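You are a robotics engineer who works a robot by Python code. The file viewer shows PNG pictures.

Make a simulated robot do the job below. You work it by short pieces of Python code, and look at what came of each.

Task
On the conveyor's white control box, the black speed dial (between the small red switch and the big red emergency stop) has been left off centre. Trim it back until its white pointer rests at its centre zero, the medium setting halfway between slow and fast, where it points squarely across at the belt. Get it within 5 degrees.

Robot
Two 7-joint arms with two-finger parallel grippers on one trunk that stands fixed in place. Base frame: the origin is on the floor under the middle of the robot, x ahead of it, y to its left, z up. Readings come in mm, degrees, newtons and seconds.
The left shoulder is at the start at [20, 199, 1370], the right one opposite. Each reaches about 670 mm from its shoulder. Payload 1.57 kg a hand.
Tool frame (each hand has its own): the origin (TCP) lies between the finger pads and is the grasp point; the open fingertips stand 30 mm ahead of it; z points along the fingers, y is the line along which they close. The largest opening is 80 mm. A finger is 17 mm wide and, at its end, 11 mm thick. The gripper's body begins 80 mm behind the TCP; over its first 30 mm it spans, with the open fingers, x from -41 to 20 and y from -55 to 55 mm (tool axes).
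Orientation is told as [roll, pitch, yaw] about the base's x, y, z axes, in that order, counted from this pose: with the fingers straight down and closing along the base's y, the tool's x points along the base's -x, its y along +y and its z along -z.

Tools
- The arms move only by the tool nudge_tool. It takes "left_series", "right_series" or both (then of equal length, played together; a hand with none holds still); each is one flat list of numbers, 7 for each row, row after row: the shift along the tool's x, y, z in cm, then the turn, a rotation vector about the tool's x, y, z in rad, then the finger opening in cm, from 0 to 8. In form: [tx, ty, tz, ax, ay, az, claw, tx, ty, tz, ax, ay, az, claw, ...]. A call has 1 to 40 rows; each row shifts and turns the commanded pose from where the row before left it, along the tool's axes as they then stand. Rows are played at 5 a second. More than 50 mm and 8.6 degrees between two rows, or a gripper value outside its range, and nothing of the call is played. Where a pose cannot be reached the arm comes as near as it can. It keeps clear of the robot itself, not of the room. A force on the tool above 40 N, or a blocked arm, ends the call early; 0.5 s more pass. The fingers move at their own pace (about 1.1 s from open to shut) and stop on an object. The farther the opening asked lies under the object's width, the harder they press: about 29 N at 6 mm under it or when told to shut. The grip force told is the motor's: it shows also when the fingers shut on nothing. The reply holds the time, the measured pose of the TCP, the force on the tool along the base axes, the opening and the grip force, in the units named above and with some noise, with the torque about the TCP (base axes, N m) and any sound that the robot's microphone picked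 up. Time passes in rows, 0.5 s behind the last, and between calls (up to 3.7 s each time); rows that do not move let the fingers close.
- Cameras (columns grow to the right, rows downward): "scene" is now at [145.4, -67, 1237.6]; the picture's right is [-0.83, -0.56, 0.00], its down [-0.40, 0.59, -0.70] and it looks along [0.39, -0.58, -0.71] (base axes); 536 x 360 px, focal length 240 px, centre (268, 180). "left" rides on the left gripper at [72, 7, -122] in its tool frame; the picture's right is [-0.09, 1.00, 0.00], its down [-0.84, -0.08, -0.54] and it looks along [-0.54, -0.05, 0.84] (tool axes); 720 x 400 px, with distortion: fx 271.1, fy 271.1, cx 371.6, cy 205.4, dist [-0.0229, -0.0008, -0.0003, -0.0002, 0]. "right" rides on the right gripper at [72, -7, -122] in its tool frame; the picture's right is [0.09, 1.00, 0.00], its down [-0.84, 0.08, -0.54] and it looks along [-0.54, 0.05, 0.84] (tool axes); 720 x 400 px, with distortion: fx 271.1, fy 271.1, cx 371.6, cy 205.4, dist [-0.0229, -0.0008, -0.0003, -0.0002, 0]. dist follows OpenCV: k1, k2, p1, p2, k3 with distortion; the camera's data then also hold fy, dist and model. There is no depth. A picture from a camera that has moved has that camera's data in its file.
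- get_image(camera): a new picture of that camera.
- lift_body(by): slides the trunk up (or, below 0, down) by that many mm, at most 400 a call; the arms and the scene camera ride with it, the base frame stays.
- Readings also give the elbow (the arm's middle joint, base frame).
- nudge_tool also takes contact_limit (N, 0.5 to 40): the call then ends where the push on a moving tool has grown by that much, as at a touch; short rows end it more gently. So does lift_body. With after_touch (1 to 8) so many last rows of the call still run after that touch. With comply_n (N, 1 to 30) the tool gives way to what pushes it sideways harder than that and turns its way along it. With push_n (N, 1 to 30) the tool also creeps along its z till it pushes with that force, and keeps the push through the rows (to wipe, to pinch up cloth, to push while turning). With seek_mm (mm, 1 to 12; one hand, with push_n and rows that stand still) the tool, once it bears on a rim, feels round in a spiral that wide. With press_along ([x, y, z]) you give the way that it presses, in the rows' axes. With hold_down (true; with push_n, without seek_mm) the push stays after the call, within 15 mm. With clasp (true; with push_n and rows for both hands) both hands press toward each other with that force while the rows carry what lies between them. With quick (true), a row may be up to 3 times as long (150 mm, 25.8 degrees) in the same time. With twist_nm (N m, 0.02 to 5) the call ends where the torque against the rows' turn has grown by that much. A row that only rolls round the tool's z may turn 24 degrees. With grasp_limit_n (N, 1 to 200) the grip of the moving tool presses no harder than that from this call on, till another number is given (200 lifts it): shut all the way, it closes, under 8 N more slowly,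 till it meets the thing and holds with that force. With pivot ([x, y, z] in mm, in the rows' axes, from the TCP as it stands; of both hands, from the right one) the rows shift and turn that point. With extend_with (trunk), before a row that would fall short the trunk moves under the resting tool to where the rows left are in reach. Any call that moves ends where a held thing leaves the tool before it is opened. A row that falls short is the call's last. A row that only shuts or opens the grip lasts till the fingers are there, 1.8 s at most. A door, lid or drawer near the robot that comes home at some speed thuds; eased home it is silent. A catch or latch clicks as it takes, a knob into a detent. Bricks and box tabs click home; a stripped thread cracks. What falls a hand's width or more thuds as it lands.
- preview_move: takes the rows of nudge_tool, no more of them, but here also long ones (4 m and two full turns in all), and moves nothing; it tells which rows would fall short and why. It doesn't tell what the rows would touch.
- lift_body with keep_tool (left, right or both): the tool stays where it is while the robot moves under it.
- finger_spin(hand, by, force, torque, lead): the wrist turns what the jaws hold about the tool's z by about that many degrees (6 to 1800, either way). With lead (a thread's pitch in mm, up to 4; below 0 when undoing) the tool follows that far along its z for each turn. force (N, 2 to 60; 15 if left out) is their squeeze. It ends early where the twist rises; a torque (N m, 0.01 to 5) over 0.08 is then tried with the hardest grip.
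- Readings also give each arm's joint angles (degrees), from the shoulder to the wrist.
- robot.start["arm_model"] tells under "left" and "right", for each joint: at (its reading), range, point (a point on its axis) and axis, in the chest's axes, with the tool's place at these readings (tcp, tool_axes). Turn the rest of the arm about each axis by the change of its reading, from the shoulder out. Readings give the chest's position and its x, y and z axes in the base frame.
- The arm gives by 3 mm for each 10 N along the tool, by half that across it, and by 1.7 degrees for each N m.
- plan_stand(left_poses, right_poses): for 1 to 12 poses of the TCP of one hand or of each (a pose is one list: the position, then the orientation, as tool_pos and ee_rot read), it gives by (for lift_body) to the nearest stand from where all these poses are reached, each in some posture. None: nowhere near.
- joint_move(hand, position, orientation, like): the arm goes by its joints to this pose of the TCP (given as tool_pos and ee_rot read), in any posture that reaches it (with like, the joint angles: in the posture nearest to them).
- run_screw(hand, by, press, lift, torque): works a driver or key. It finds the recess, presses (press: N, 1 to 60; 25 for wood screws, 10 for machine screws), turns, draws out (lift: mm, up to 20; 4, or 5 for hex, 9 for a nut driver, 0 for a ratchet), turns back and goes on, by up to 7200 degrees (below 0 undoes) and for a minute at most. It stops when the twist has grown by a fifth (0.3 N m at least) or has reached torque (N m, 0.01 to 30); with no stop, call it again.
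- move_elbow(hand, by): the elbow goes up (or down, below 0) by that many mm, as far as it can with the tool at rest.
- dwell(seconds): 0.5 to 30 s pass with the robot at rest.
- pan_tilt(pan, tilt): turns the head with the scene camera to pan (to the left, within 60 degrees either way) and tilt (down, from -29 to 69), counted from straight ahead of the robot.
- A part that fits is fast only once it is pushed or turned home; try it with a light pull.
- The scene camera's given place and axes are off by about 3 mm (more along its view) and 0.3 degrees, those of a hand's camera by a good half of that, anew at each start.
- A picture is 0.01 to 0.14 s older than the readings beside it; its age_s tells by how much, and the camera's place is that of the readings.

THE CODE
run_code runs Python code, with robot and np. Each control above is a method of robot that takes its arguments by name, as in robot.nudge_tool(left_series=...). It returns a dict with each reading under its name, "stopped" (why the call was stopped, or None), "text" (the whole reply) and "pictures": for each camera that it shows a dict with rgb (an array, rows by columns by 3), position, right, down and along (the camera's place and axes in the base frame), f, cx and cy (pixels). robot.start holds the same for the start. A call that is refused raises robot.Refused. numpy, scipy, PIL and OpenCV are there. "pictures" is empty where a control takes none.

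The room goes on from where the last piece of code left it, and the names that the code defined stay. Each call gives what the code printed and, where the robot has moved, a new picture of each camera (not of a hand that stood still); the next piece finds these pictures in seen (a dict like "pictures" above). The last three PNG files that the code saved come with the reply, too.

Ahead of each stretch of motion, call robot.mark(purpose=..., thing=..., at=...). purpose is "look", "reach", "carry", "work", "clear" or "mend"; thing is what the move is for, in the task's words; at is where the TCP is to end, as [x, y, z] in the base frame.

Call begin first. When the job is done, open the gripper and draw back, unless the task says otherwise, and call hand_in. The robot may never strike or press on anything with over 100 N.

Request:
begin()

```text
The code runs in /workdir/runs/start0.
time: 0.0
left_tool_pos: [396.6, 295.3, 1076.8]
left_ee_rot: [0.0, 0.0, -0.1]
left_wrist_force: [0.0, 0.3, 0.5]
left_torque: [-0.01, -0.02, -0.01]
left_opening: 79.9
left_grasp_force: 0.0
left_joint angles: [59.2, 46.2, -58.4, 74.6, 67.8, -92.1, 22.1]
left_elbow: [184.6, 356.6, 1288.2]
right_tool_pos: [203.1, -283.1, 1051.3]
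right_ee_rot: [0.0, 0.0, 0.1]
right_wrist_force: [-0.2, -0.2, 0.1]
right_torque: [-0.01, -0.01, 0.0]
right_opening: 80.1
right_grasp_force: 0.0
right_joint angles: [-12.5, 63.8, -6.6, 133.8, 58.0, -94.1, 41.1]
right_elbow: [22.2, -410.3, 1260.1]
trunk travel left (down, up): [-745.0, 495.0]
chest position: [0.3, 0.7, 1370.4]
chest axes: [[1.0, 0.0, 0.0], [0.0, 1.0, 0.0], [0.0, 0.0, 1.0]]
head pan, tilt: [-55.8, 45.3]
at 0 s; pictures: scene, right, left
```

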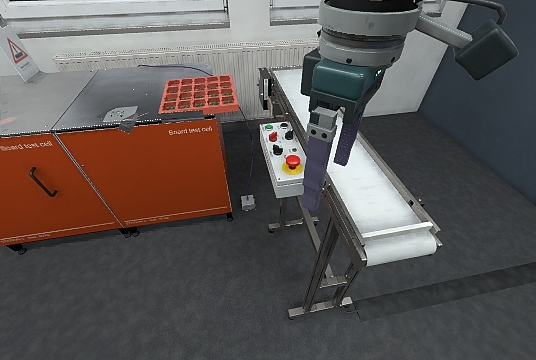

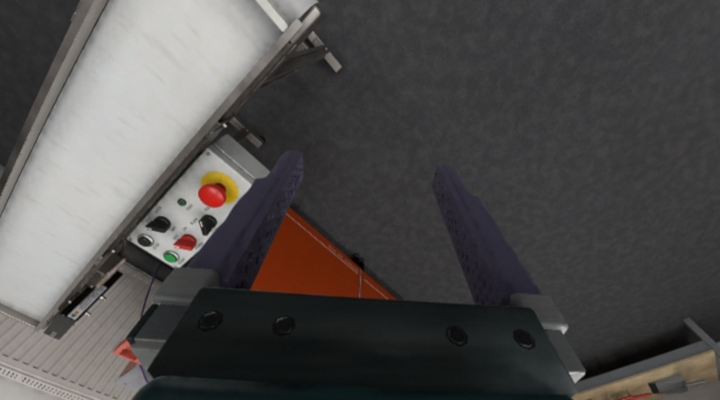

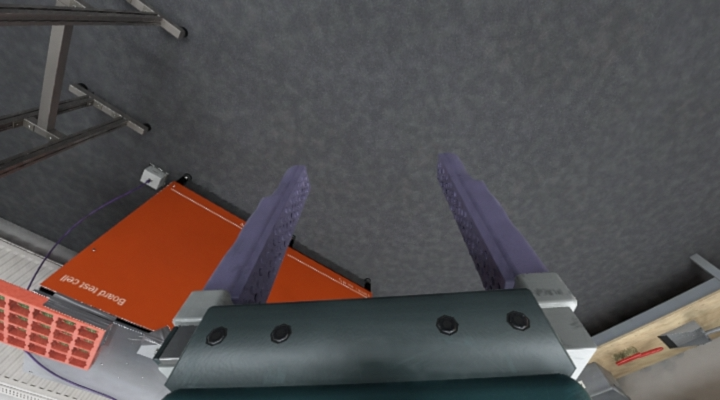

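```python
from PIL import Image
import cv2
S=robot.start
print(S.keys())
for k,p in S['pictures'].items():
    print(k,{a:b for a,b in p.items() if a!='rgb'})
def crop(p,box,sc,name):
    im=Image.fromarray(np.asarray(p['rgb']).astype(np.uint8)).crop(box)
    im=im.resize((im.width*sc,im.height*sc),Image.BICUBIC); im.save(name)
crop(S['pictures']['scene'],(240,105,330,205),10,'a.png')
crop(S['pictures']['right'],(115,130,275,290),6,'b.png')
print(S['arm_model'])
```

```text
dict_keys(['stopped', 'text', 'time', 'left_tool_pos', 'left_ee_rot', 'left_wrist_force', 'left_torque', 'left_opening', 'left_grasp_force', 'left_joint angles', 'left_elbow', 'right_tool_pos', 'right_ee_rot', 'right_wrist_force', 'right_torque', 'right_opening', 'right_grasp_force', 'right_joint angles', 'right_elbow', 'trunk travel left (down, up)', 'chest position', 'chest axes', 'head pan, tilt', 'pictures', 'arm_model'])
scene {'position': array([ 145.4,  -67. , 1237.6]), 'right': array([-0.8274, -0.5616,  0.    ]), 'down': array([-0.3993,  0.5882, -0.7033]), 'along': array([ 0.3949, -0.5819, -0.7109]), 'f': 240.5, 'cx': 268.0, 'cy': 180.0, 'age_s': 0.047}
right {'position': array([ 132.2, -287.5, 1172. ]), 'right': array([-0.0936,  0.9956, -0.0015]), 'down': array([0.8373, 0.0796, 0.5409]), 'along': array([ 0.5387,  0.0493, -0.841 ]), 'f': 271.1, 'cx': 371.6, 'cy': 205.4, 'fy': 271.1, 'dist': array([-0.0229, -0.0008, -0.0003, -0.0002,  0.    ]), 'model': 'radial', 'age_s': 0.044}
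left {'position': array([ 325.1,  302. , 1199.1]), 'right': array([ 0.0915,  0.9958, -0.    ]), 'down': array([ 0.8372, -0.0769,  0.5414]), 'along': array([ 0.5392, -0.0496, -0.8407]), 'f': 271.1, 'cx': 371.6, 'cy': 205.4, 'fy': 271.1, 'dist': array([-0.0229, -0.0008, -0.0003, -0.0002,  0.    ]), 'model': 'radial', 'age_s': 0.015}
{'left': {'at': [59.23, 46.16, -58.39, 74.56, 67.79, -92.11, 22.14], 'range': [[-66.0, 170.0], [-23.0, 147.0], [-147.0, 147.0], [2.0, 144.0], [-164.0, 164.0], [-115.0, 115.0], [-172.0, 172.0]], 'point': [[20.0, 137.8, 0.0], [20.0, 198.9, 0.0], [62.7, 250.7, -25.4], [183.2, 356.0, -81.2], [258.1, 351.7, -88.5], [397.1, 295.2, -83.0], [397.1, 295.2, -138.0]], 'axis': [[0.0, -1.0, 0.0], [0.5116, 0.0, 0.8592], [-0.5951, -0.7213, 0.3544], [-0.1109, -0.363, -0.9252], [-0.9257, 0.3765, -0.0368], [-0.3768, -0.9263, 0.0], [0.0001, 0.0, 1.0]], 'slides': [False, False, False, False, False, False, False], 'tcp': [397.0, 295.2, -293.0], 'tool_axes': [[-1.0, -0.0001, 0.0001], [-0.0001, 1.0, 0.0], [-0.0001, 0.0, -1.0]]}, 'right': {'at': [-12.46, 63.84, -6.56, 133.79, 57.98, -94.1, 41.14], 'range': [[-66.0, 170.0], [-23.0, 147.0], [-147.0, 147.0], [2.0, 144.0], [-164.0, 164.0], [-115.0, 115.0], [-172.0, 172.0]], 'point': [[20.0, -137.8, 0.0], [20.0, -198.9, 0.0], [13.2, -263.4, -30.9], [22.1, -412.3, -111.2], [90.5, -381.9, -120.0], [203.1, -283.2, -109.4], [203.1, -283.2, -164.4]], 'axis': [[0.0, -1.0, 0.0], [-0.9764, 0.0, 0.2158], [-0.0951, -0.8976, -0.4304], [0.304, -0.4379, 0.8461], [0.7501, 0.6576, 0.0708], [0.6592, -0.752, 0.0006], [0.0, -0.0008, -1.0]], 'slides': [False, False, False, False, False, False, False], 'tcp': [203.1, -283.4, -319.4], 'tool_axes': [[-1.0, -0.0017, 0.0001], [-0.0017, 1.0, -0.0008], [0.0, -0.0008, -1.0]]}}
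at 0 s; pictures: a.png, b.png
```

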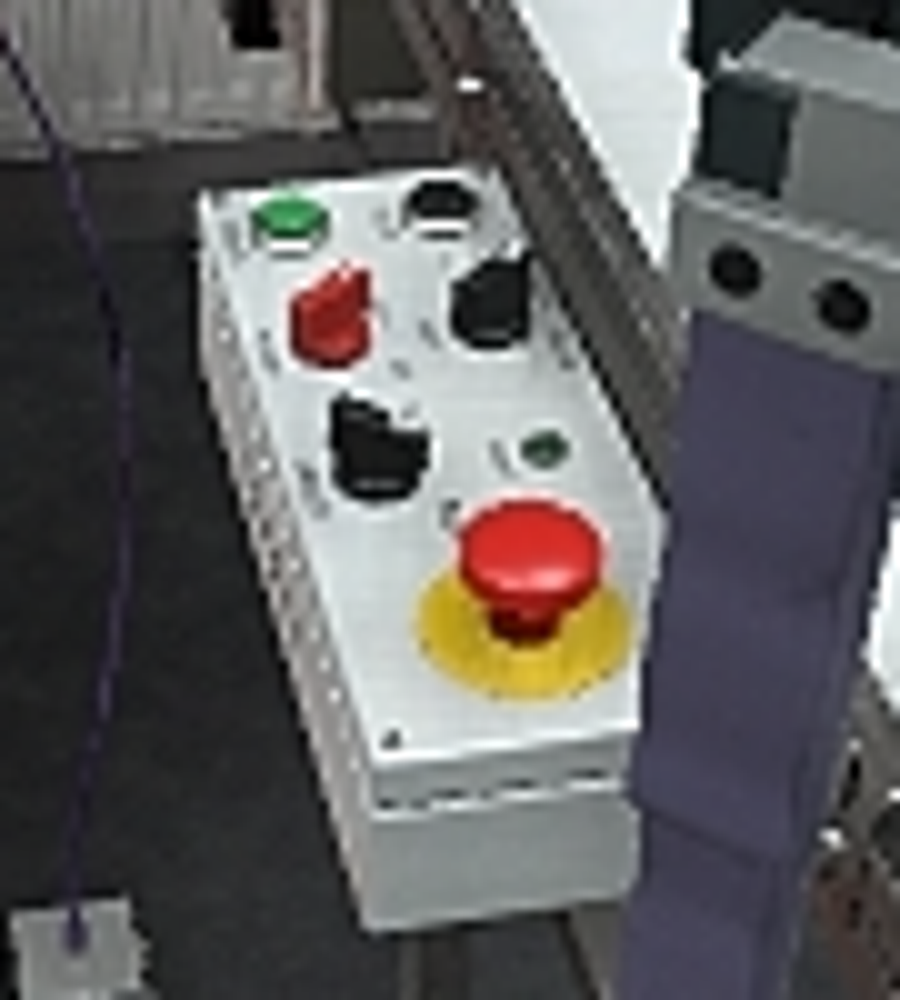

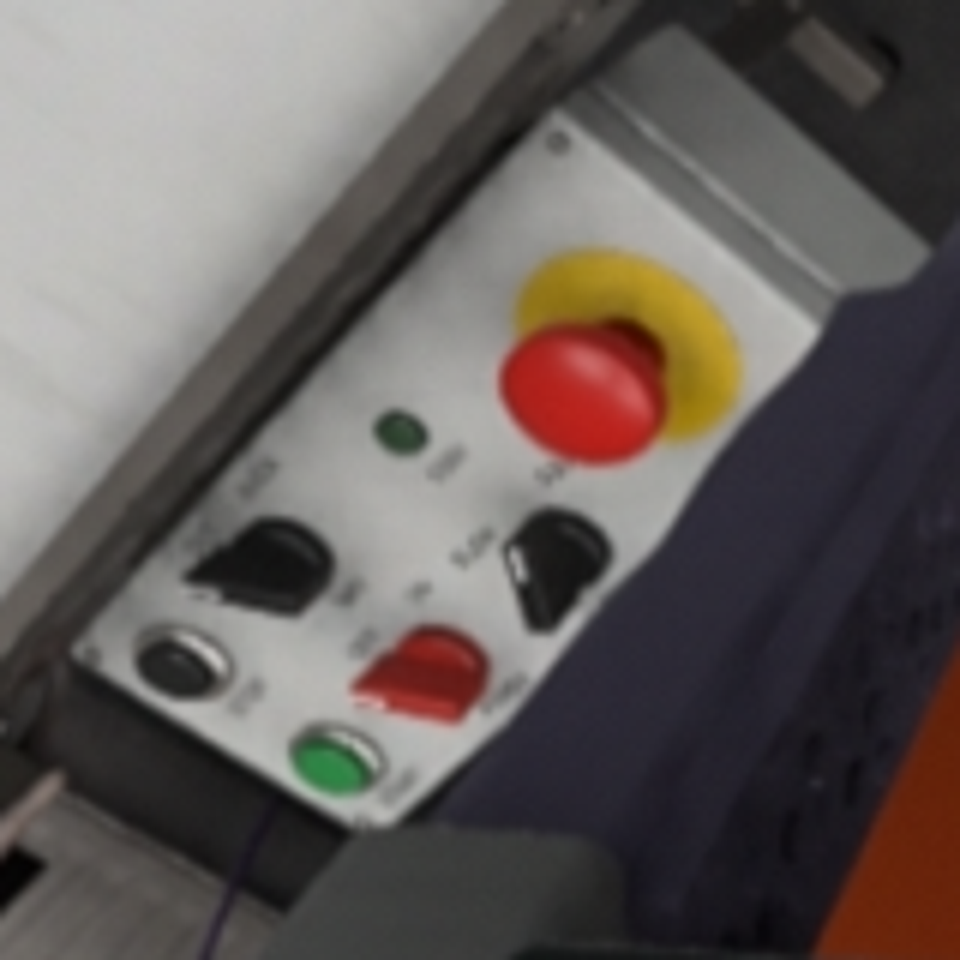

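```python
def ray(p,uv):
    u,v=uv
    if 'dist' in p:
        K=np.array([[p['f'],0,p['cx']],[0,p['fy'],p['cy']],[0,0,1]])
        x,y=cv2.undistortPoints(np.array([[[u,v]]],float),K,np.array(p['dist'])).ravel()
    else:
        x,y=(u-p['cx'])/p['f'],(v-p['cy'])/p['f']
    d=np.array(p['along'])+x*np.array(p['right'])+y*np.array(p['down'])
    return np.array(p['position'],float),d/np.linalg.norm(d)
def tri(rs):
    A=np.zeros((3,3));b=np.zeros(3)
    for o,d in rs:
        M=np.eye(3)-np.outer(d,d);A+=M;b+=M@o
    X=np.linalg.solve(A,b)
    return X,[np.linalg.norm(np.cross(X-o,d)) for o,d in rs]
def onz(p,uv,z):
    o,d=ray(p,uv);return o+d*(z-o[2])/d[2]
def proj(p,X):
    X=np.atleast_2d(X)-p['position']
    x=X@p['right']/(X@p['along']);y=X@p['down']/(X@p['along'])
    if 'dist' in p:
        k1,k2,p1,p2,k3=p['dist'];r2=x*x+y*y;g=1+k1*r2+k2*r2**2+k3*r2**3
        x,y=x*g+2*p1*x*y+p2*(r2+2*x*x),y*g+p1*(r2+2*y*y)+2*p2*x*y
    return np.stack([x*p['f']+p['cx'],y*p['f']+p['cy']],-1)
ps=S['pictures']['scene'];pr=S['pictures']['right']
F={'green':((290,216),(331,765)),'black':((441,202),(178,667)),'lamp':((544,449),(401,432)),'estop':((531,548),(583,393)),'yellow':((527,628),(628,343)),'ptr':((405,413),(517,565)),'redptr':((345,268),(372,704)),'c_far_belt':((492,168),(70,660)),'c_far':((199,193),(370,838)),'dial':((380,462),(560,560))}
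for k,(a,b) in F.items():
    X,e=tri([ray(ps,(240+a[0]/10,105+a[1]/10)),ray(pr,(115+b[0]/6,130+b[1]/6))]);print(k,X.round(1),np.round(e,1))
```

```text
green [ 531.6 -641.9  791.8] [0.4 0.4]
black [ 494.8 -678.4  791.1] [0.3 0.3]
lamp [ 401.3 -584.8  788.2] [0.4 0.4]
estop [ 366.3 -513.1  815.7] [0.5 0.5]
yellow [ 366.8 -515.1  786.2] [0.7 0.7]
ptr [ 426.3 -545.5  814.2] [1. 1.]
redptr [ 486.2 -605.2  809.1] [0.5 0.5]
c_far_belt [ 495.5 -712.8  788.5] [2.2 2.2]
c_far [ 571.1 -644.4  785.7] [0.7 0.7]
dial [ 433.1 -542.   798.5] [1.4 1.4]
at 0 s; pictures: none, as the robot has not moved
```

```python
from scipy.spatial.transform import Rotation as Rot
def rc(b): return (115+b[0]/6,130+b[1]/6)
def sc(a): return (240+a[0]/10,105+a[1]/10)
a=onz(pr,rc((545,628)),812);b=onz(pr,rc((511,548)),812);print(a,b,np.degrees(np.arctan2(*(b-a)[[1,0]])),np.linalg.norm(b-a))
a=onz(pr,rc((72,657)),786);b=onz(pr,rc((555,106)),786);print(a,b,np.degrees(np.arctan2(*(b-a)[[1,0]])),np.linalg.norm(b-a))
a=onz(ps,sc((200,193)),786);b=onz(ps,sc((372,765)),786);print(a,b,np.degrees(np.arctan2(*(b-a)[[1,0]])),np.linalg.norm(b-a))
R0=np.diag([-1.,1,-1])
def rpy2R(r): return Rot.from_euler('xyz',r,degrees=True).as_matrix()@R0
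def R2rpy(R): return Rot.from_matrix(R@R0.T).as_euler('xyz',degrees=True)
for yaw in (0,-45,45):
    print(yaw,robot.plan_stand(right_poses=[[433,-543,830,0,0,yaw]])['text'])
def tilted(yaw,az,tilt):
    # fingers lean toward azimuth az by tilt
    ax=np.array([np.sin(np.radians(az)),-np.cos(np.radians(az)),0])
    return Rot.from_rotvec(ax*np.radians(tilt)).as_matrix()@rpy2R([0,0,yaw])
for t in (10,15,20,25,30,35):
    R=tilted(0,-40,t);p=np.array([433,-543,805])-R[:,2]*22
    print(t,R[:,2].round(2),robot.plan_stand(right_poses=[list(p)+list(R2rpy(R))])['text'])
```

```text
[ 449.17753084 -543.84656536  812.        ] [ 421.05005106 -546.57194902  812.        ] -174.46565994688294 28.259207961046783
[ 499.41280559 -717.08006789  786.        ] [ 300.11222489 -520.0246533   786.        ] 135.32454956630653 280.27050841368714
[ 569.7117013 -643.3892853  786.       ] [ 373.16683621 -445.63308592  786.        ] 134.82398190122032 278.81427221091127
0 by: None
-45 by: None
45 by: None
10 [ 0.13 -0.11 -0.98] by: None
15 [ 0.2  -0.17 -0.97] by: None
20 [ 0.26 -0.22 -0.94] by: None
25 [ 0.32 -0.27 -0.91] by: None
30 [ 0.38 -0.32 -0.87] by: -300.0
35 [ 0.44 -0.37 -0.82] by: -400.0
at 0 s; pictures: scene
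```

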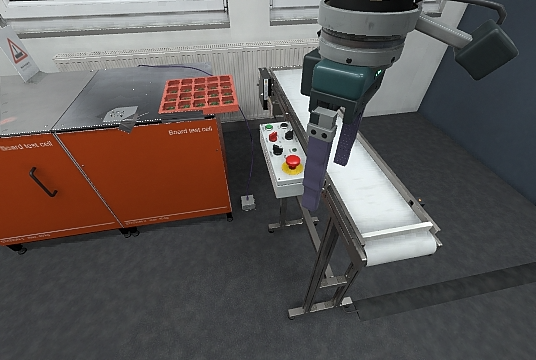

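```python
D=np.array([435,-545,803.])
def grasp_pose(ptr,tilt,roll=0,back=22,D=D):
    # closing line along the bar, camera on the upper side
    yaw=ptr-90
    R=Rot.from_euler('z',yaw,degrees=True).as_matrix()@Rot.from_euler('x',roll,degrees=True).as_matrix()@Rot.from_euler('y',tilt,degrees=True).as_matrix()@R0
    return D-R[:,2]*back,R
def P6(p,R): return [float(v) for v in list(p)+list(R2rpy(R))]
for roll in (0,5,10):
  for t in (30,35,40,45,50):
    ps_=[grasp_pose(a,t,roll) for a in (185.5,205,225)]
    w=[np.linalg.norm((p-R[:,2]*210-np.array([20,-199,0]))[:2]).round() for p,R in ps_]
    print(roll,t,ps_[0][1][:,2].round(2),ps_[0][1][:,0].round(2),w,[robot.plan_stand(right_poses=[P6(*q)])['by'] for q in ps_],robot.plan_stand(right_poses=[P6(*q) for q in ps_])['by'])
```

```text
0 30 [ 0.05 -0.5  -0.87] [ 0.08 -0.86  0.5 ] [np.float64(465.0), np.float64(438.0), np.float64(425.0)] [None, -400.0, -300.0] None
0 35 [ 0.05 -0.57 -0.82] [ 0.08 -0.82  0.57] [np.float64(455.0), np.float64(424.0), np.float64(408.0)] [None, -400.0, -400.0] None
0 40 [ 0.06 -0.64 -0.77] [ 0.07 -0.76  0.64] [np.float64(447.0), np.float64(410.0), np.float64(392.0)] [None, -400.0, -400.0] None
0 45 [ 0.07 -0.7  -0.71] [ 0.07 -0.7   0.71] [np.float64(439.0), np.float64(398.0), np.float64(377.0)] [-400.0, -400.0, -400.0] -400.0
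0 50 [ 0.07 -0.76 -0.64] [ 0.06 -0.64  0.77] [np.float64(432.0), np.float64(387.0), np.float64(364.0)] [-400.0, -400.0, -400.0] -400.0
5 30 [-0.03 -0.5  -0.86] [ 0.13 -0.86  0.5 ] [np.float64(479.0), np.float64(448.0), np.float64(427.0)] [None, None, -400.0] None
5 35 [-0.02 -0.58 -0.82] [ 0.13 -0.81  0.57] [np.float64(469.0), np.float64(433.0), np.float64(410.0)] [None, -400.0, -400.0] None
5 40 [-0.   -0.65 -0.76] [ 0.13 -0.76  0.64] [np.float64(460.0), np.float64(419.0), np.float64(394.0)] [None, -400.0, -400.0] None
5 45 [ 0.01 -0.71 -0.7 ] [ 0.13 -0.7   0.7 ] [np.float64(452.0), np.float64(406.0), np.float64(379.0)] [None, -400.0, -400.0] None
5 50 [ 0.02 -0.77 -0.64] [ 0.13 -0.63  0.76] [np.float64(444.0), np.float64(395.0), np.float64(366.0)] [None, -400.0, -400.0] None
10 30 [-0.1  -0.51 -0.85] [ 0.17 -0.85  0.49] [np.float64(494.0), np.float64(457.0), np.float64(430.0)] [None, None, -400.0] None
10 35 [-0.09 -0.58 -0.81] [ 0.18 -0.81  0.56] [np.float64(483.0), np.float64(442.0), np.float64(413.0)] [None, None, -400.0] None
10 40 [-0.07 -0.65 -0.75] [ 0.18 -0.75  0.63] [np.float64(473.0), np.float64(428.0), np.float64(397.0)] [None, -400.0, -400.0] None
10 45 [-0.05 -0.72 -0.7 ] [ 0.19 -0.69  0.7 ] [np.float64(464.0), np.float64(415.0), np.float64(382.0)] [None, -400.0, -400.0] None
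10 50 [-0.04 -0.77 -0.63] [ 0.19 -0.63  0.75] [np.float64(455.0), np.float64(403.0), np.float64(368.0)] [None, -400.0, -400.0] None
at 0 s; pictures: scene
```

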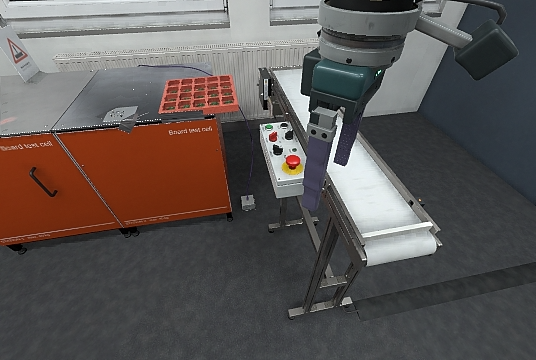

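```python
from scipy.optimize import least_squares
AM=S['arm_model']['right']
def fk(q,h=1370.4):
    T=np.eye(4);pts=[]
    for i in range(7):
        a=np.array(AM['axis'][i]);p=np.array(AM['point'][i])
        pts.append((T@np.r_[p,1])[:3])
        Ri=Rot.from_rotvec(a/np.linalg.norm(a)*np.radians(q[i]-AM['at'][i])).as_matrix()
        Ti=np.eye(4);Ti[:3,:3]=Ri;Ti[:3,3]=p-Ri@p;T=T@Ti
    o=np.array([0,0,h])
    return (T@np.r_[AM['tcp'],1])[:3]+o,T[:3,:3]@np.array(AM['tool_axes']).T,np.array(pts)+o
lo,hi=np.array(AM['range']).T
def ik(p,R,h,q0):
    def f(q):
        a,B,_=fk(q,h)
        return np.r_[a-p,200*Rot.from_matrix(B@R.T).as_rotvec(),0.02*(q-q0)]
    r=least_squares(f,np.clip(q0,lo+.1,hi-.1),bounds=(lo,hi));return r.x,np.linalg.norm(r.fun[:6])
from scipy.spatial.transform import Slerp
p0=np.array(S['right_tool_pos']);Rs=rpy2R(S['right_ee_rot'])
for h,t,roll in ((1020,45,0),(1000,40,0),(1020,40,-5),(1020,35,-8)):
    q=np.array(AM['at'],float);print('h',h,t,roll)
    pg,Rg=grasp_pose(185.5,t,roll);pp=pg+[0,0,40]-Rg[:,2]*20
    sl=Slerp([0,1],Rot.from_matrix([Rs,Rg]))
    for s in np.linspace(0,1,11):
        q,e=ik(p0+(pp-p0)*s,sl(s).as_matrix(),1370+(h-1370)*min(1,s*1.2),q)
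    print('pre',q.round(),round(e,1),fk(q,h)[2][[3,5]].round())
    for a in (185.5,195,205,215,225):
        q,e=ik(*grasp_pose(a,t,roll),h,q);print(a,q.round(),round(e,1),fk(q,h)[2][3].round())
for uv in ((365,262),(437,245),(362,236),(432,222)): print(onz(ps,uv,800).round())
print(tri([ray(ps,(362,236)),ray(pr,(284,29))]))
```

```text
h 1020 45 0
pre [ 89.  49. -87.  55.  43. -91. -91.] 0.0 [[ 196. -363. 1018.]
 [ 418. -368. 1021.]]
185.5 [ 82.  47. -88.  47.  43. -81. -89.] 0.0 [ 200. -357.  994.]
195 [ 81.  56. -88.  63.  43. -78. -91.] 0.0 [ 172. -384.  996.]
205 [ 80.  64. -88.  73.  43. -73. -96.] 0.0 [ 146. -403.  999.]
215 [  80.   71.  -89.   79.   44.  -65. -103.] 0.0 [ 121. -416. 1002.]
225 [  79.   76.  -89.   82.   47.  -56. -113.] 0.0 [ 100. -425. 1005.]
h 1000 40 0
pre [ 94.  48. -86.  48.  48. -91. -98.] 0.0 [[ 200. -358. 1013.]
 [ 419. -384. 1036.]]
185.5 [ 86.  47. -87.  43.  48. -83. -96.] 0.0 [ 202. -356.  989.]
195 [ 85.  56. -87.  58.  49. -80. -99.] 0.0 [ 175. -383.  989.]
205 [  85.   63.  -87.   68.   50.  -75. -105.] 0.0 [ 150. -401.  990.]
215 [  84.   70.  -86.   74.   52.  -69. -113.] 0.0 [ 127. -414.  991.]
225 [  84.   75.  -86.   77.   56.  -62. -124.] 0.0 [ 108. -423.  992.]
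h 1020 40 -5
pre [ 84.  54. -75.  59.  42. -91. -92.] 0.0 [[ 182. -377. 1011.]
 [ 403. -385. 1035.]]
185.5 [ 77.  52. -76.  53.  41. -82. -90.] 0.0 [ 185. -372.  989.]
195 [ 75.  60. -75.  64.  43. -78. -95.] 0.0 [ 160. -393.  990.]
205 [  73.   66.  -75.   72.   46.  -71. -101.] 0.0 [ 136. -408.  992.]
215 [  72.   72.  -75.   76.   50.  -64. -110.] 0.0 [ 115. -419.  996.]
225 [  71.   76.  -75.   77.   57.  -56. -123.] 0.0 [  99. -425. 1000.]
h 1020 35 -8
pre [ 80.  55. -63.  59.  41. -91. -96.] 0.0 [[ 175. -382. 1005.]
 [ 392. -404. 1047.]]
185.5 [ 73.  54. -64.  53.  41. -82. -95.] 0.0 [ 177. -378.  984.]
195 [  70.   60.  -64.   62.   45.  -77. -100.] 0.0 [ 154. -395.  984.]
205 [  68.   66.  -63.   68.   50.  -72. -109.] 0.0 [ 134. -408.  986.]
215 [  66.   71.  -62.   70.   56.  -65. -119.] 0.0 [ 117. -417.  989.]
225 [  64.   74.  -62.   70.   64.  -60. -133.] 0.0 [ 105. -422.  992.]
[ 111. -347.  800.]
[   2. -464.  800.]
[ 135. -399.  800.]
[  20. -520.  800.]
(array([ 136.31882979, -383.89820183,  820.60636203]), [np.float64(1.1591516876777577), np.float64(1.15915168767767)])
at 0 s; pictures: none, as the robot has not moved
```

```python
q=np.array(AM['at'],float)
for h in range(1370,1000,-50):
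    q,e=ik(p0,Rs,h,q);print(h,q.round(),round(e,1),fk(q,h)[2][3].round())
def rows_path(p,R,poses,claws):
    out=[]
    for (p2,R2),c in zip(poses,claws):
        out+=list(R.T@(p2-p)/10)+list(Rot.from_matrix(R.T@R2).as_rotvec())+[c];p,R=p2,R2
    return [float(v) for v in out]
def line(p,R,p2,R2,n,ease=True):
    sl=Slerp([0,1],Rot.from_matrix([R,R2]));ss=np.linspace(0,1,n+1)[1:]
    if ease: ss=0.5*ss+0.5*(1-np.cos(np.pi*ss))/2
    return [(p+(p2-p)*s,sl(min(s,1)).as_matrix()) for s in ss]
for t in (38,42,45):
  pg,Rg=grasp_pose(185.5,t)
  for up in (0,50):
    pp=pg+[0,0,350+up]-Rg[:,2]*up*0.3
    r=robot.preview_move(right_series=rows_path(p0,Rs,line(p0,Rs,pp,Rg,18),[8]*18));print(t,up,r['text'])
```

```text
1370 [-12.  64.  -6. 134.  58. -94.  41.] 0.0 [  22. -412. 1259.]
1320 [  -9.   68.    1.  139.   70. -101.   45.] 0.0 [  32. -421. 1229.]
1270 [  -0.   73.    6.  142.   83. -107.   50.] 0.0 [  46. -428. 1202.]
1220 [  18.   76.    1.  140.   97. -112.   54.] 0.0 [  62. -431. 1175.]
1170 [  54.   81.  -23.  136.  109. -115.   56.] 0.1 [  74. -433. 1160.]
1120 [ 121.   81.  -83.  129.  120. -115.   55.] 0.1 [  74. -431. 1156.]
1070 [ 158.   73. -116.  119.  128. -115.   51.] 0.0 [  65. -420. 1153.]
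1020 [ 170.   62. -126.  108.  134. -115.   45.] 8.6 [  58. -400. 1147.]
38 0 every row is in reach
38 50 every row is in reach
42 0 every row is in reach
42 50 every row is in reach
45 0 every row is in reach
45 50 every row is in reach
at 0 s; pictures: scene
```

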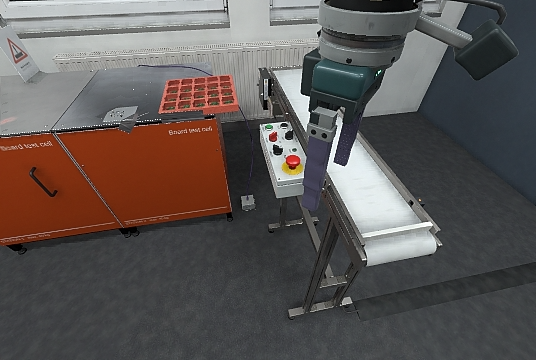

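```python
def pose(r): return np.array(r['right_tool_pos']),rpy2R(r['right_ee_rot'])
def show(r):
    print(r['stopped'],{k:r[k] for k in r if k.startswith('right') or k in('chest position','time')})
pg,Rg=grasp_pose(185.5,40)
pp=pg+[0,0,55]-Rg[:,2]*8
robot.mark(purpose='reach',thing='black speed dial',at=[float(v) for v in pp])
r=robot.lift_body(by=-120,keep_tool='right');show(r)
p,R=pose(r)
rest=r['chest position'][2]-1030
rows=rows_path(p,R,line(p,R,pp+[0,0,rest],Rg,17),list(np.linspace(8,5,17)))
pv=robot.preview_move(right_series=rows);print(pv['text'])
if r['stopped'] is None and 'every row' in pv['text']:
    r=robot.nudge_tool(right_series=rows);show(r)
    if r['stopped'] is None and np.linalg.norm(pose(r)[0]-pp-[0,0,rest])<8:
        r=robot.lift_body(by=-rest);show(r)
print(pp,R2rpy(Rg))
```

```text
None {'time': 2.4, 'right_tool_pos': [202.9, -283.3, 1051.6], 'right_ee_rot': [-0.1, 0.0, 0.1], 'right_wrist_force': [0.6, -0.4, 0.1], 'right_torque': [0.0, -0.01, 0.0], 'right_opening': 80.1, 'right_grasp_force': 0.0, 'right_joint angles': [4.7, 73.9, 5.6, 141.6, 87.9, -109.1, 51.0], 'right_elbow': [50.8, -428.2, 1188.5], 'chest position': [-0.0, -0.5, 1252.4]}
every row is in reach
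None {'time': 6.2, 'right_tool_pos': [434.2, -526.5, 1100.8], 'right_ee_rot': [-0.2, 40.0, 95.4], 'right_wrist_force': [0.4, 0.0, -0.1], 'right_torque': [0.02, 0.04, 0.01], 'right_opening': 50.4, 'right_grasp_force': 0.0, 'right_joint angles': [90.1, 47.6, -85.7, 45.6, 47.4, -87.4, -97.7], 'right_elbow': [199.0, -357.8, 1251.5], "right joints allow a turn about the tool's z of": [280.0, -70.0], 'chest position': [0.4, -0.2, 1249.8]}
None {'time': 9.7, 'right_tool_pos': [434.7, -527.4, 878.5], 'right_ee_rot': [-0.2, 40.0, 95.2], 'right_wrist_force': [1.0, 0.0, 0.2], 'right_torque': [0.02, 0.01, -0.02], 'right_opening': 50.4, 'right_grasp_force': 0.0, 'right_joint angles': [91.0, 47.7, -88.1, 45.8, 49.1, -86.9, -97.1], 'right_elbow': [202.4, -357.1, 1030.3], 'chest position': [-0.3, 0.4, 1028.1]}
[ 433.15174614 -525.80514971  880.98133329] [ 0.  40.  95.5]
at 10 s; pictures: scene, right, left
```

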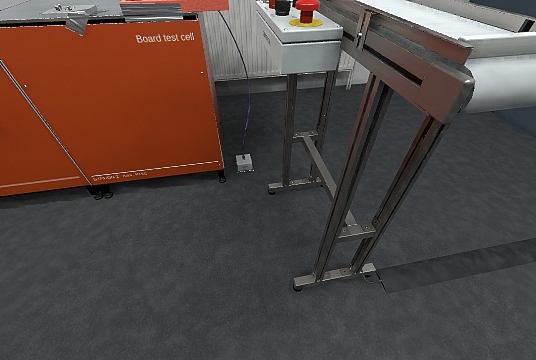

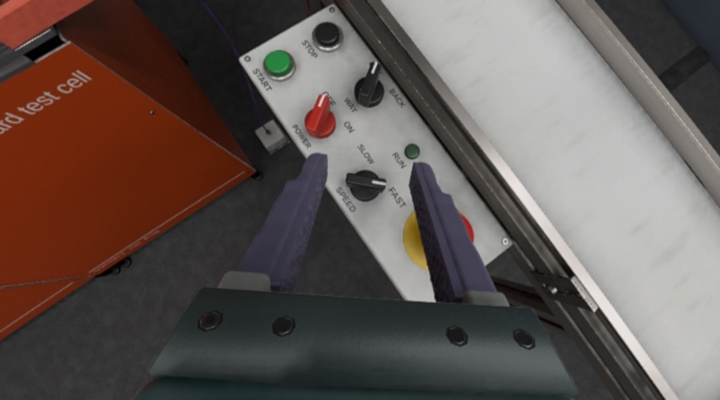

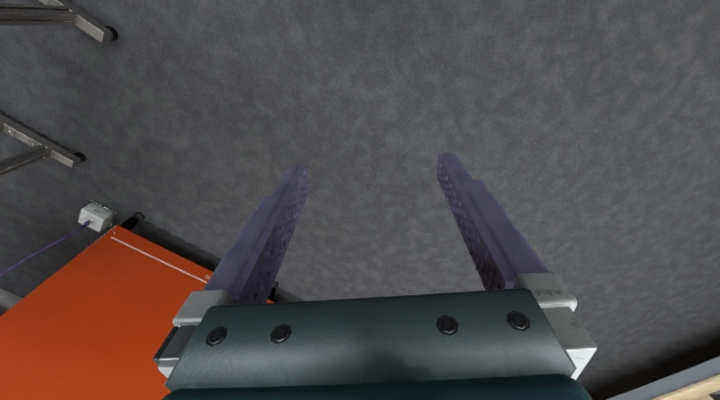

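```python
def avg(cam,n=8):
    L=[robot.get_image(camera=cam)['pictures'][cam] for _ in range(n)]
    p=dict(L[0]);p['rgb']=np.mean([np.asarray(l['rgb'],float) for l in L],0)
    for k in('position','right','down','along'): p[k]=np.mean([l[k] for l in L],0)
    return p
p1=avg('right');s1=avg('scene',4)
print({k:v for k,v in p1.items() if k!='rgb'})
crop(p1,(326,146,406,226),12,'a.png')
crop(p1,(230,0,530,300),3,'b.png')
crop(s1,(245,0,355,60),9,'c.png')
```

```text
{'position': array([ 439. , -500.6, 1018.9]), 'right': array([-0.9848, -0.1648,  0.0554]), 'down': array([-0.1705,  0.9777, -0.1231]), 'along': array([-0.0338, -0.1306, -0.9908]), 'f': 271.1, 'cx': 371.6, 'cy': 205.4, 'fy': 271.1, 'dist': array([-0.0229, -0.0008, -0.0003, -0.0002,  0.    ]), 'model': 'radial', 'age_s': 0.033}
at 10 s; pictures: a.png, b.png, c.png
```

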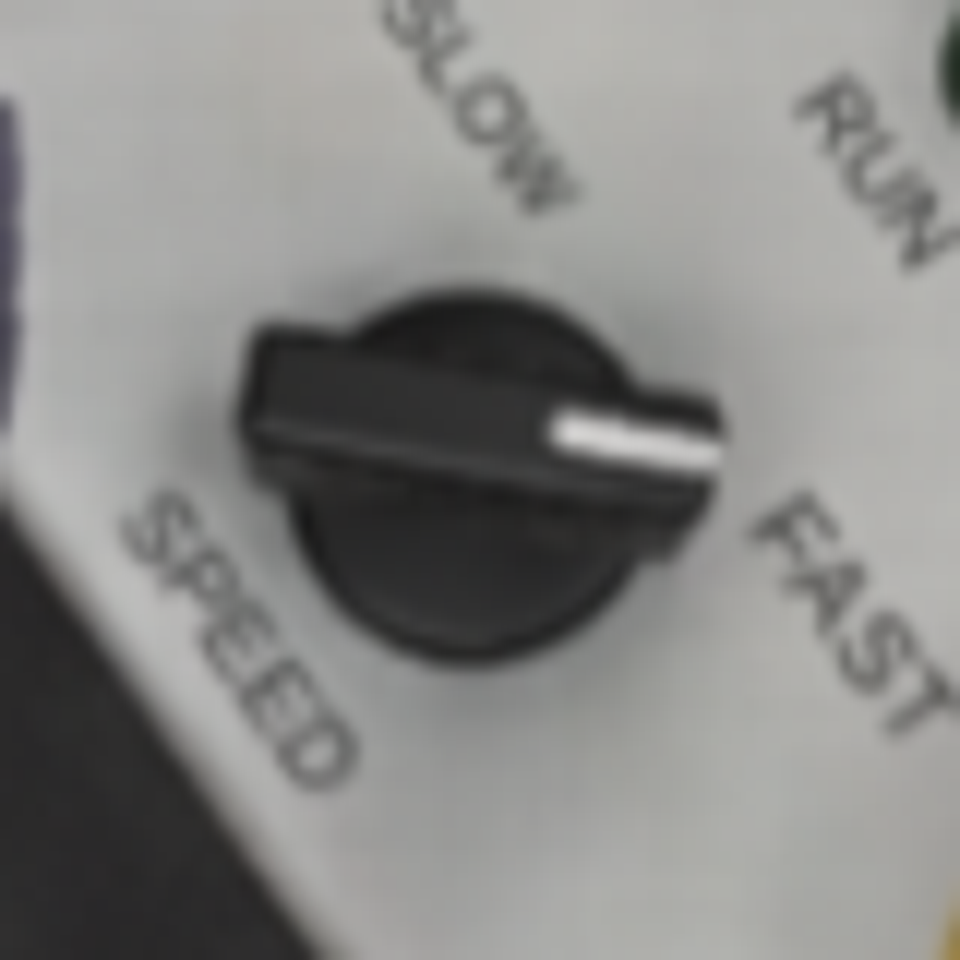

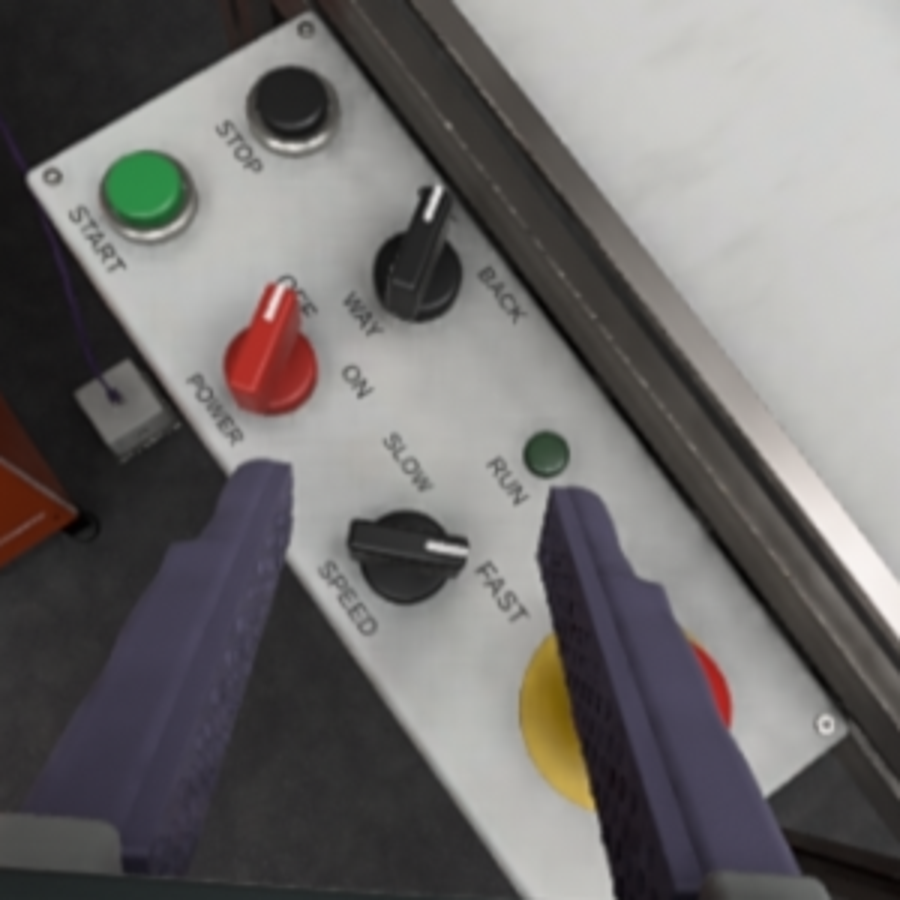

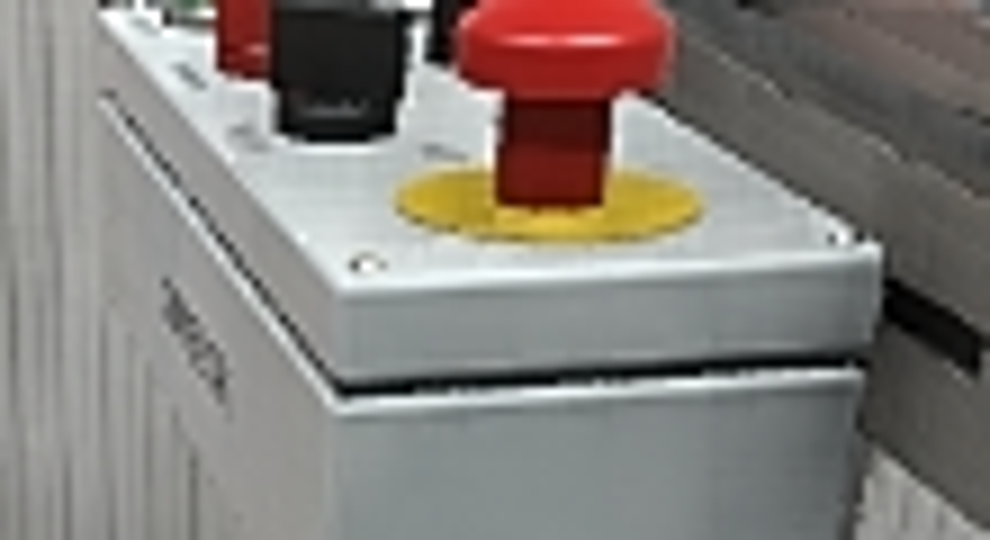

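```python
def ca(a): return (326+a[0]/12,146+a[1]/12)
def cb(a): return (230+a[0]/3,a[1]/3)
def cc(a): return (245+a[0]/9,a[1]/9)
print('ptr',tri([ray(p1,ca((636,442))),ray(pr,rc((517,565)))]))
print('ptr3',tri([ray(p1,ca((636,442))),ray(pr,rc((517,565))),ray(ps,sc((405,413)))]))
print('lamp',tri([ray(p1,cb((546,453))),ray(pr,rc((401,432)))]))
print('screw near belt',tri([ray(p1,cb((826,724))),ray(pr,rc((558,143)))]),tri([ray(p1,cb((826,724))),ray(s1,cc((838,237)))]))
print('screw far belt',tri([ray(p1,cb((306,29))),ray(pr,rc((94,657)))]))
print('green',tri([ray(p1,cb((144,185))),ray(pr,rc((331,765)))]))
print('SLOW',tri([ray(p1,cb((408,463))),ray(pr,rc((473,548)))]))
def ang(a,b): return np.degrees(np.arctan2(*(b-a)[[1,0]]))%360
A,B,C=[onz(p1,cb(u),786) for u in((826,724),(306,29),(52,177))]
print(A,B,C,ang(B,A),ang(C,B))
for z in (810,813):
    a,b=onz(p1,ca((246,377)),z),onz(p1,ca((724,456)),z);print(z,a,b,(a+b)/2,ang(a,b),np.linalg.norm(a-b))
print('collar',onz(p1,ca((472,478)),790))
def rect(p,c,z,half,res,name=None):
    g=np.arange(-half,half,res)+res/2
    u,v=np.meshgrid(g,g)
    up=np.array([np.cos(np.radians(225)),np.sin(np.radians(225)),0]);rt=np.array([up[1],-up[0],0])
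    X=np.array([c[0],c[1],z])+u[...,None]*rt-v[...,None]*up
    m=(proj(p,X.reshape(-1,3))-0.5).reshape(u.shape+(2,)).astype(np.float32)
    im=cv2.remap(np.asarray(p['rgb']).astype(np.float32),m[...,0],m[...,1],cv2.INTER_CUBIC).clip(0,255).astype(np.uint8)
    if name: Image.fromarray(im).save(name)
    return im
rect(p1,(435,-580),786,160,0.33,'a.png');rect(p1,(435,-545),812,25,0.06,'b.png');
```

```text
ptr (array([ 428.80007996, -547.31055628,  809.89760084]), [np.float64(0.5528348892167995), np.float64(0.5528348892169426)])
ptr3 (array([ 428.32922671, -547.1055515 ,  811.95387869]), [np.float64(1.1067852169743582), np.float64(1.091970801424811), np.float64(1.2962080672200997)])
lamp (array([ 403.22946695, -586.40958366,  786.03154924]), [np.float64(0.3251041369031031), np.float64(0.3251041369030589)])
screw near belt (array([ 309.7091738 , -520.35412846,  787.18010817]), [np.float64(0.43335385513544455), np.float64(0.4333538551356401)]) (array([ 310.83176594, -519.94659332,  789.39282771]), [np.float64(0.35517470769793613), np.float64(0.3551747076979441)])
screw far belt (array([ 499.88000289, -711.56814539,  784.84465574]), [np.float64(0.30394977375485777), np.float64(0.3039497737546808)])
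green (array([ 537.43886629, -647.04862772,  786.8087457 ]), [np.float64(0.07568428657794354), np.float64(0.07568428657784552)])
SLOW (array([ 443.20015239, -576.08558271,  785.99185459]), [np.float64(0.6418219732401301), np.float64(0.6418219732399904)])
[ 309.31547666 -520.07527746  786.        ] [ 499.56556476 -710.92498919  786.        ] [ 565.56428582 -644.90115849  786.        ] 134.909850712791 225.01089720637333
810 [ 454.93703169 -546.55316077  810.        ] [ 423.22229102 -546.89371439  810.        ] [ 439.07966135 -546.72343758  810.        ] 180.61521975156967 31.71656905135132
813 [ 454.70816096 -545.89323027  813.        ] [ 423.44887372 -546.22889321  813.        ] [ 439.07851734 -546.06106174  813.        ] 180.61521975156953 31.26108936176759
collar [ 439.29603051 -546.54781478  790.        ]
at 10 s; pictures: a.png, b.png
```

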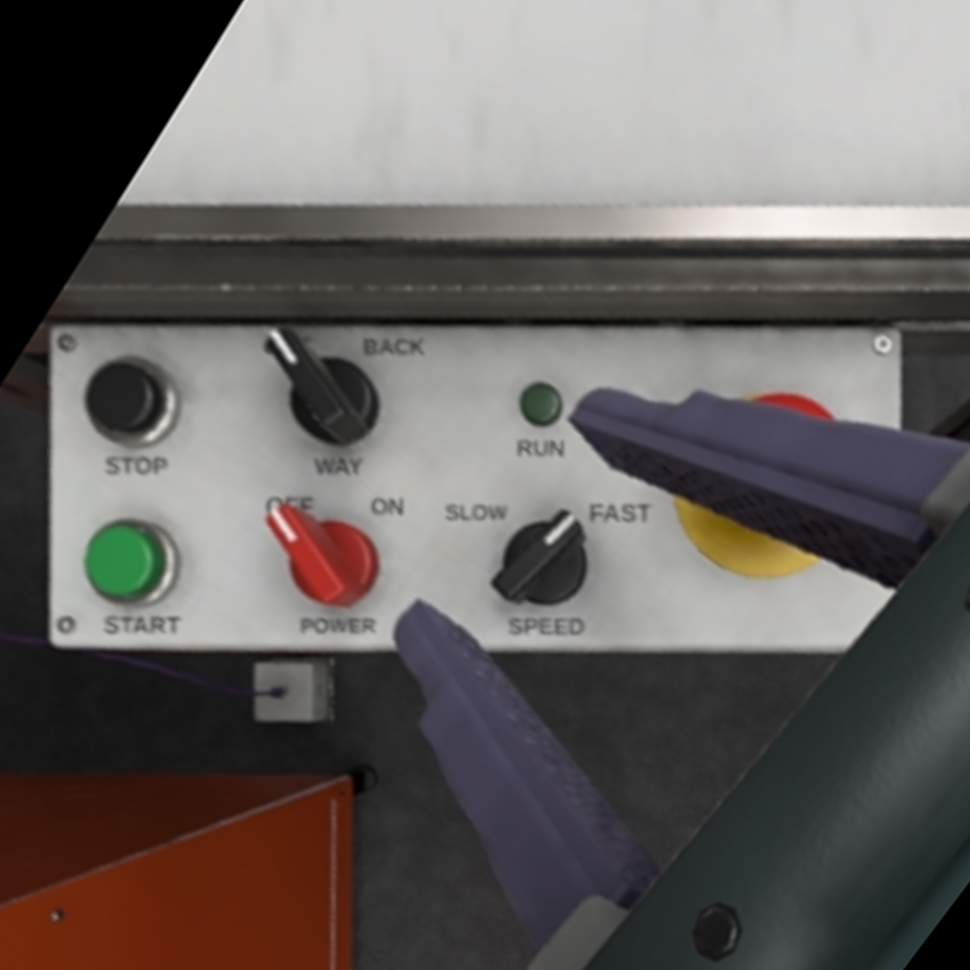

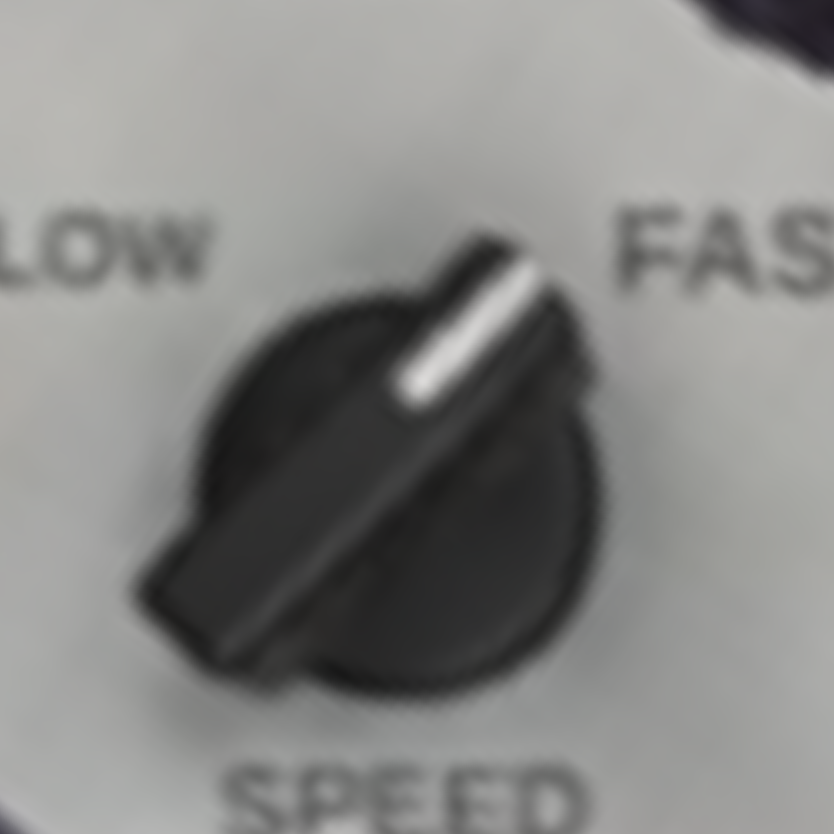

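```python
D=np.array([439.2,-546.6,804.])
pg,Rg=grasp_pose(184,42.5,-1,D=D)
print(np.linalg.norm(pg-Rg[:,2]*210-[20,-199,1028]))
r=robot.get_image(camera='right');p,R=pose(r)
robot.mark(purpose='reach',thing='black speed dial',at=[float(v) for v in pg])
rows=rows_path(p,R,line(p,R,pg,Rg,8),list(np.linspace(5,4.4,8)))
pv=robot.preview_move(right_series=rows);print(pv['text'])
if 'every row' in pv['text']:
    r=robot.nudge_tool(right_series=rows,contact_limit=6);show(r);print(pg,R2rpy(Rg))
    p2=avg('right');crop(p2,(300,120,460,240),6,'a.png');print(proj(p2,[439.2,-546.6,811]))
```

```text
451.35332365225383
Traceback (most recent call last):
  File "code10", line 5, in <module>
    r=robot.get_image(camera='right');p,R=pose(r)
                                          ~~~~^^^
  File "code7", line 2, in pose
    def pose(r): return np.array(r['right_tool_pos']),rpy2R(r['right_ee_rot'])
                                 ~^^^^^^^^^^^^^^^^^^
KeyError: 'right_tool_pos'
at 10 s; pictures: none, as the robot has not moved
```

```python
p,R=np.array([434.7,-527.4,878.5]),rpy2R([-0.2,40.0,95.3])
rows=rows_path(p,R,line(p,R,pg,Rg,8),list(np.linspace(5,4.4,8)))
pv=robot.preview_move(right_series=rows);print(pv['text'])
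if 'every row' in pv['text']:
    robot.mark(purpose='reach',thing='black speed dial',at=[float(v) for v in pg])
    r=robot.nudge_tool(right_series=rows,contact_limit=6);show(r);print(pg,R2rpy(Rg))
    p2=avg('right');crop(p2,(300,120,460,240),6,'a.png');print(proj(p2,[439.2,-546.6,811]))
```

```text
every row is in reach
None {'time': 12.6, 'right_tool_pos': [435.8, -531.4, 821.6], 'right_ee_rot': [-0.7, 42.3, 93.5], 'right_wrist_force': [0.1, -0.4, 0.0], 'right_torque': [0.0, -0.01, 0.01], 'right_opening': 44.5, 'right_grasp_force': 0.0, 'right_joint angles': [82.2, 43.7, -88.6, 38.8, 46.9, -78.6, -91.5], 'right_elbow': [209.7, -341.3, 1000.9], "right joints allow a turn about the tool's z of": [270.0, -80.0], 'chest position': [-0.4, 0.3, 1028.0]}
[ 437.88082037 -531.79296756  820.21763101] [-1.35622609 42.49200422 93.08379345]
[[371.85798654 170.51696624]]
at 13 s; pictures: scene, right, a.png
```

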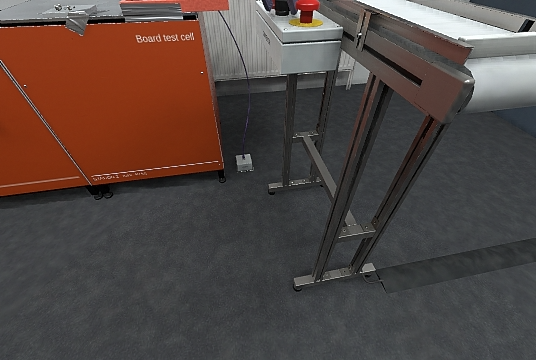

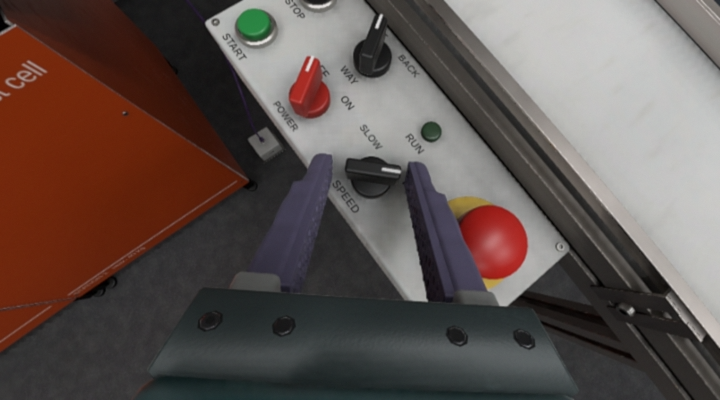

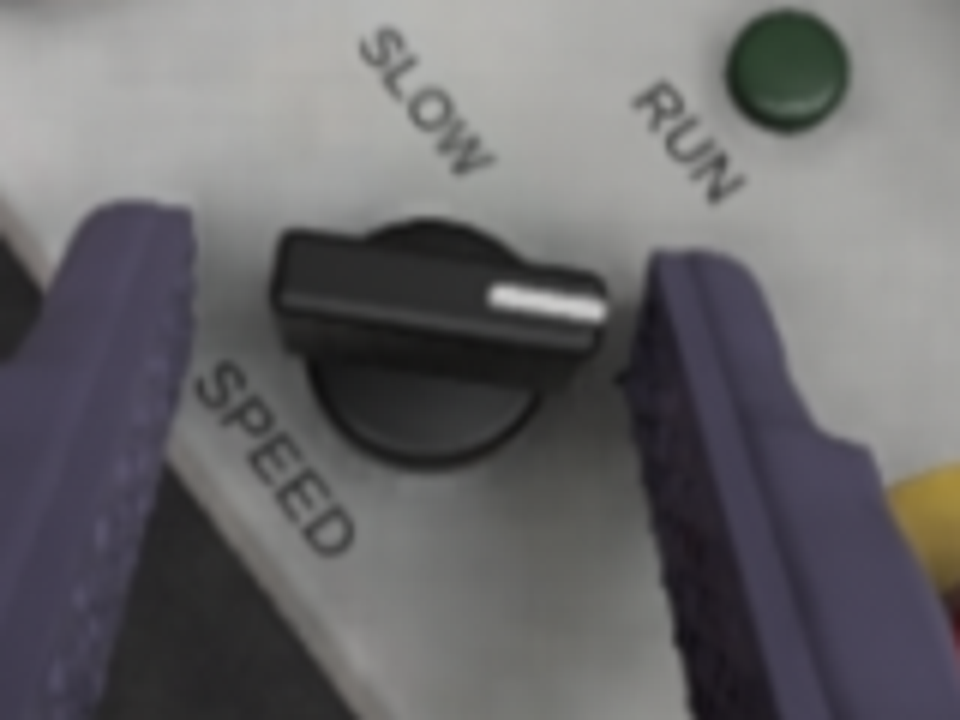

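```python
def cd(a): return (300+a[0]/6,120+a[1]/6)
p,R=pose(r)
print(tri([ray(p2,cd((548,303))),ray(p1,ca((636,442))),ray(pr,rc((517,565)))]))
for z in (809,811,813):
    a,b=onz(p2,cd((274,268)),z),onz(p2,cd((607,311)),z);c=(a+b)/2
    print(z,c.round(1),ang(a,b).round(1),np.linalg.norm(a-b).round(2),'tool',(R.T@(c-p)).round(1),(R.T@(c-[0,0,8]-p)).round(1))
print('cam in tool',R.T@(p2['position']-p))
im=cv2.resize(p2['rgb'].astype(np.uint8)[120:240,300:460],None,fx=6,fy=6,interpolation=cv2.INTER_CUBIC)
for y in (-22.25,22.25):
    pts=np.array([[8.5,y,0],[8.5,y,30],[-8.5,y,30],[-8.5,y,0]])@R.T+p
    cv2.polylines(im,[((proj(p2,pts)-[300,120])*6).astype(np.int32)],False,(255,255,0),1)
Image.fromarray(im).save('a.png')
crop(avg('scene',4),(245,0,355,60),9,'c.png')
```

```text
(array([ 428.58658192, -547.64719312,  810.18546875]), [np.float64(0.9089008634334923), np.float64(1.002778718772936), np.float64(0.16634711491413082)])
809 [ 438.4 -548.7  809. ] 181.1 32.08 tool [ 4.4 -1.3 21. ] [-1.  -1.2 27. ]
811 [ 438.5 -548.   811. ] 181.1 31.65 tool [ 5.3 -1.4 19.1] [-0.1 -1.3 25.1]
813 [ 438.5 -547.4  813. ] 181.1 31.22 tool [ 6.2 -1.5 17.2] [ 0.8 -1.4 23.2]
cam in tool [  70.15987884   -8.60071942 -121.02044879]
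at 13 s; pictures: a.png, c.png
```

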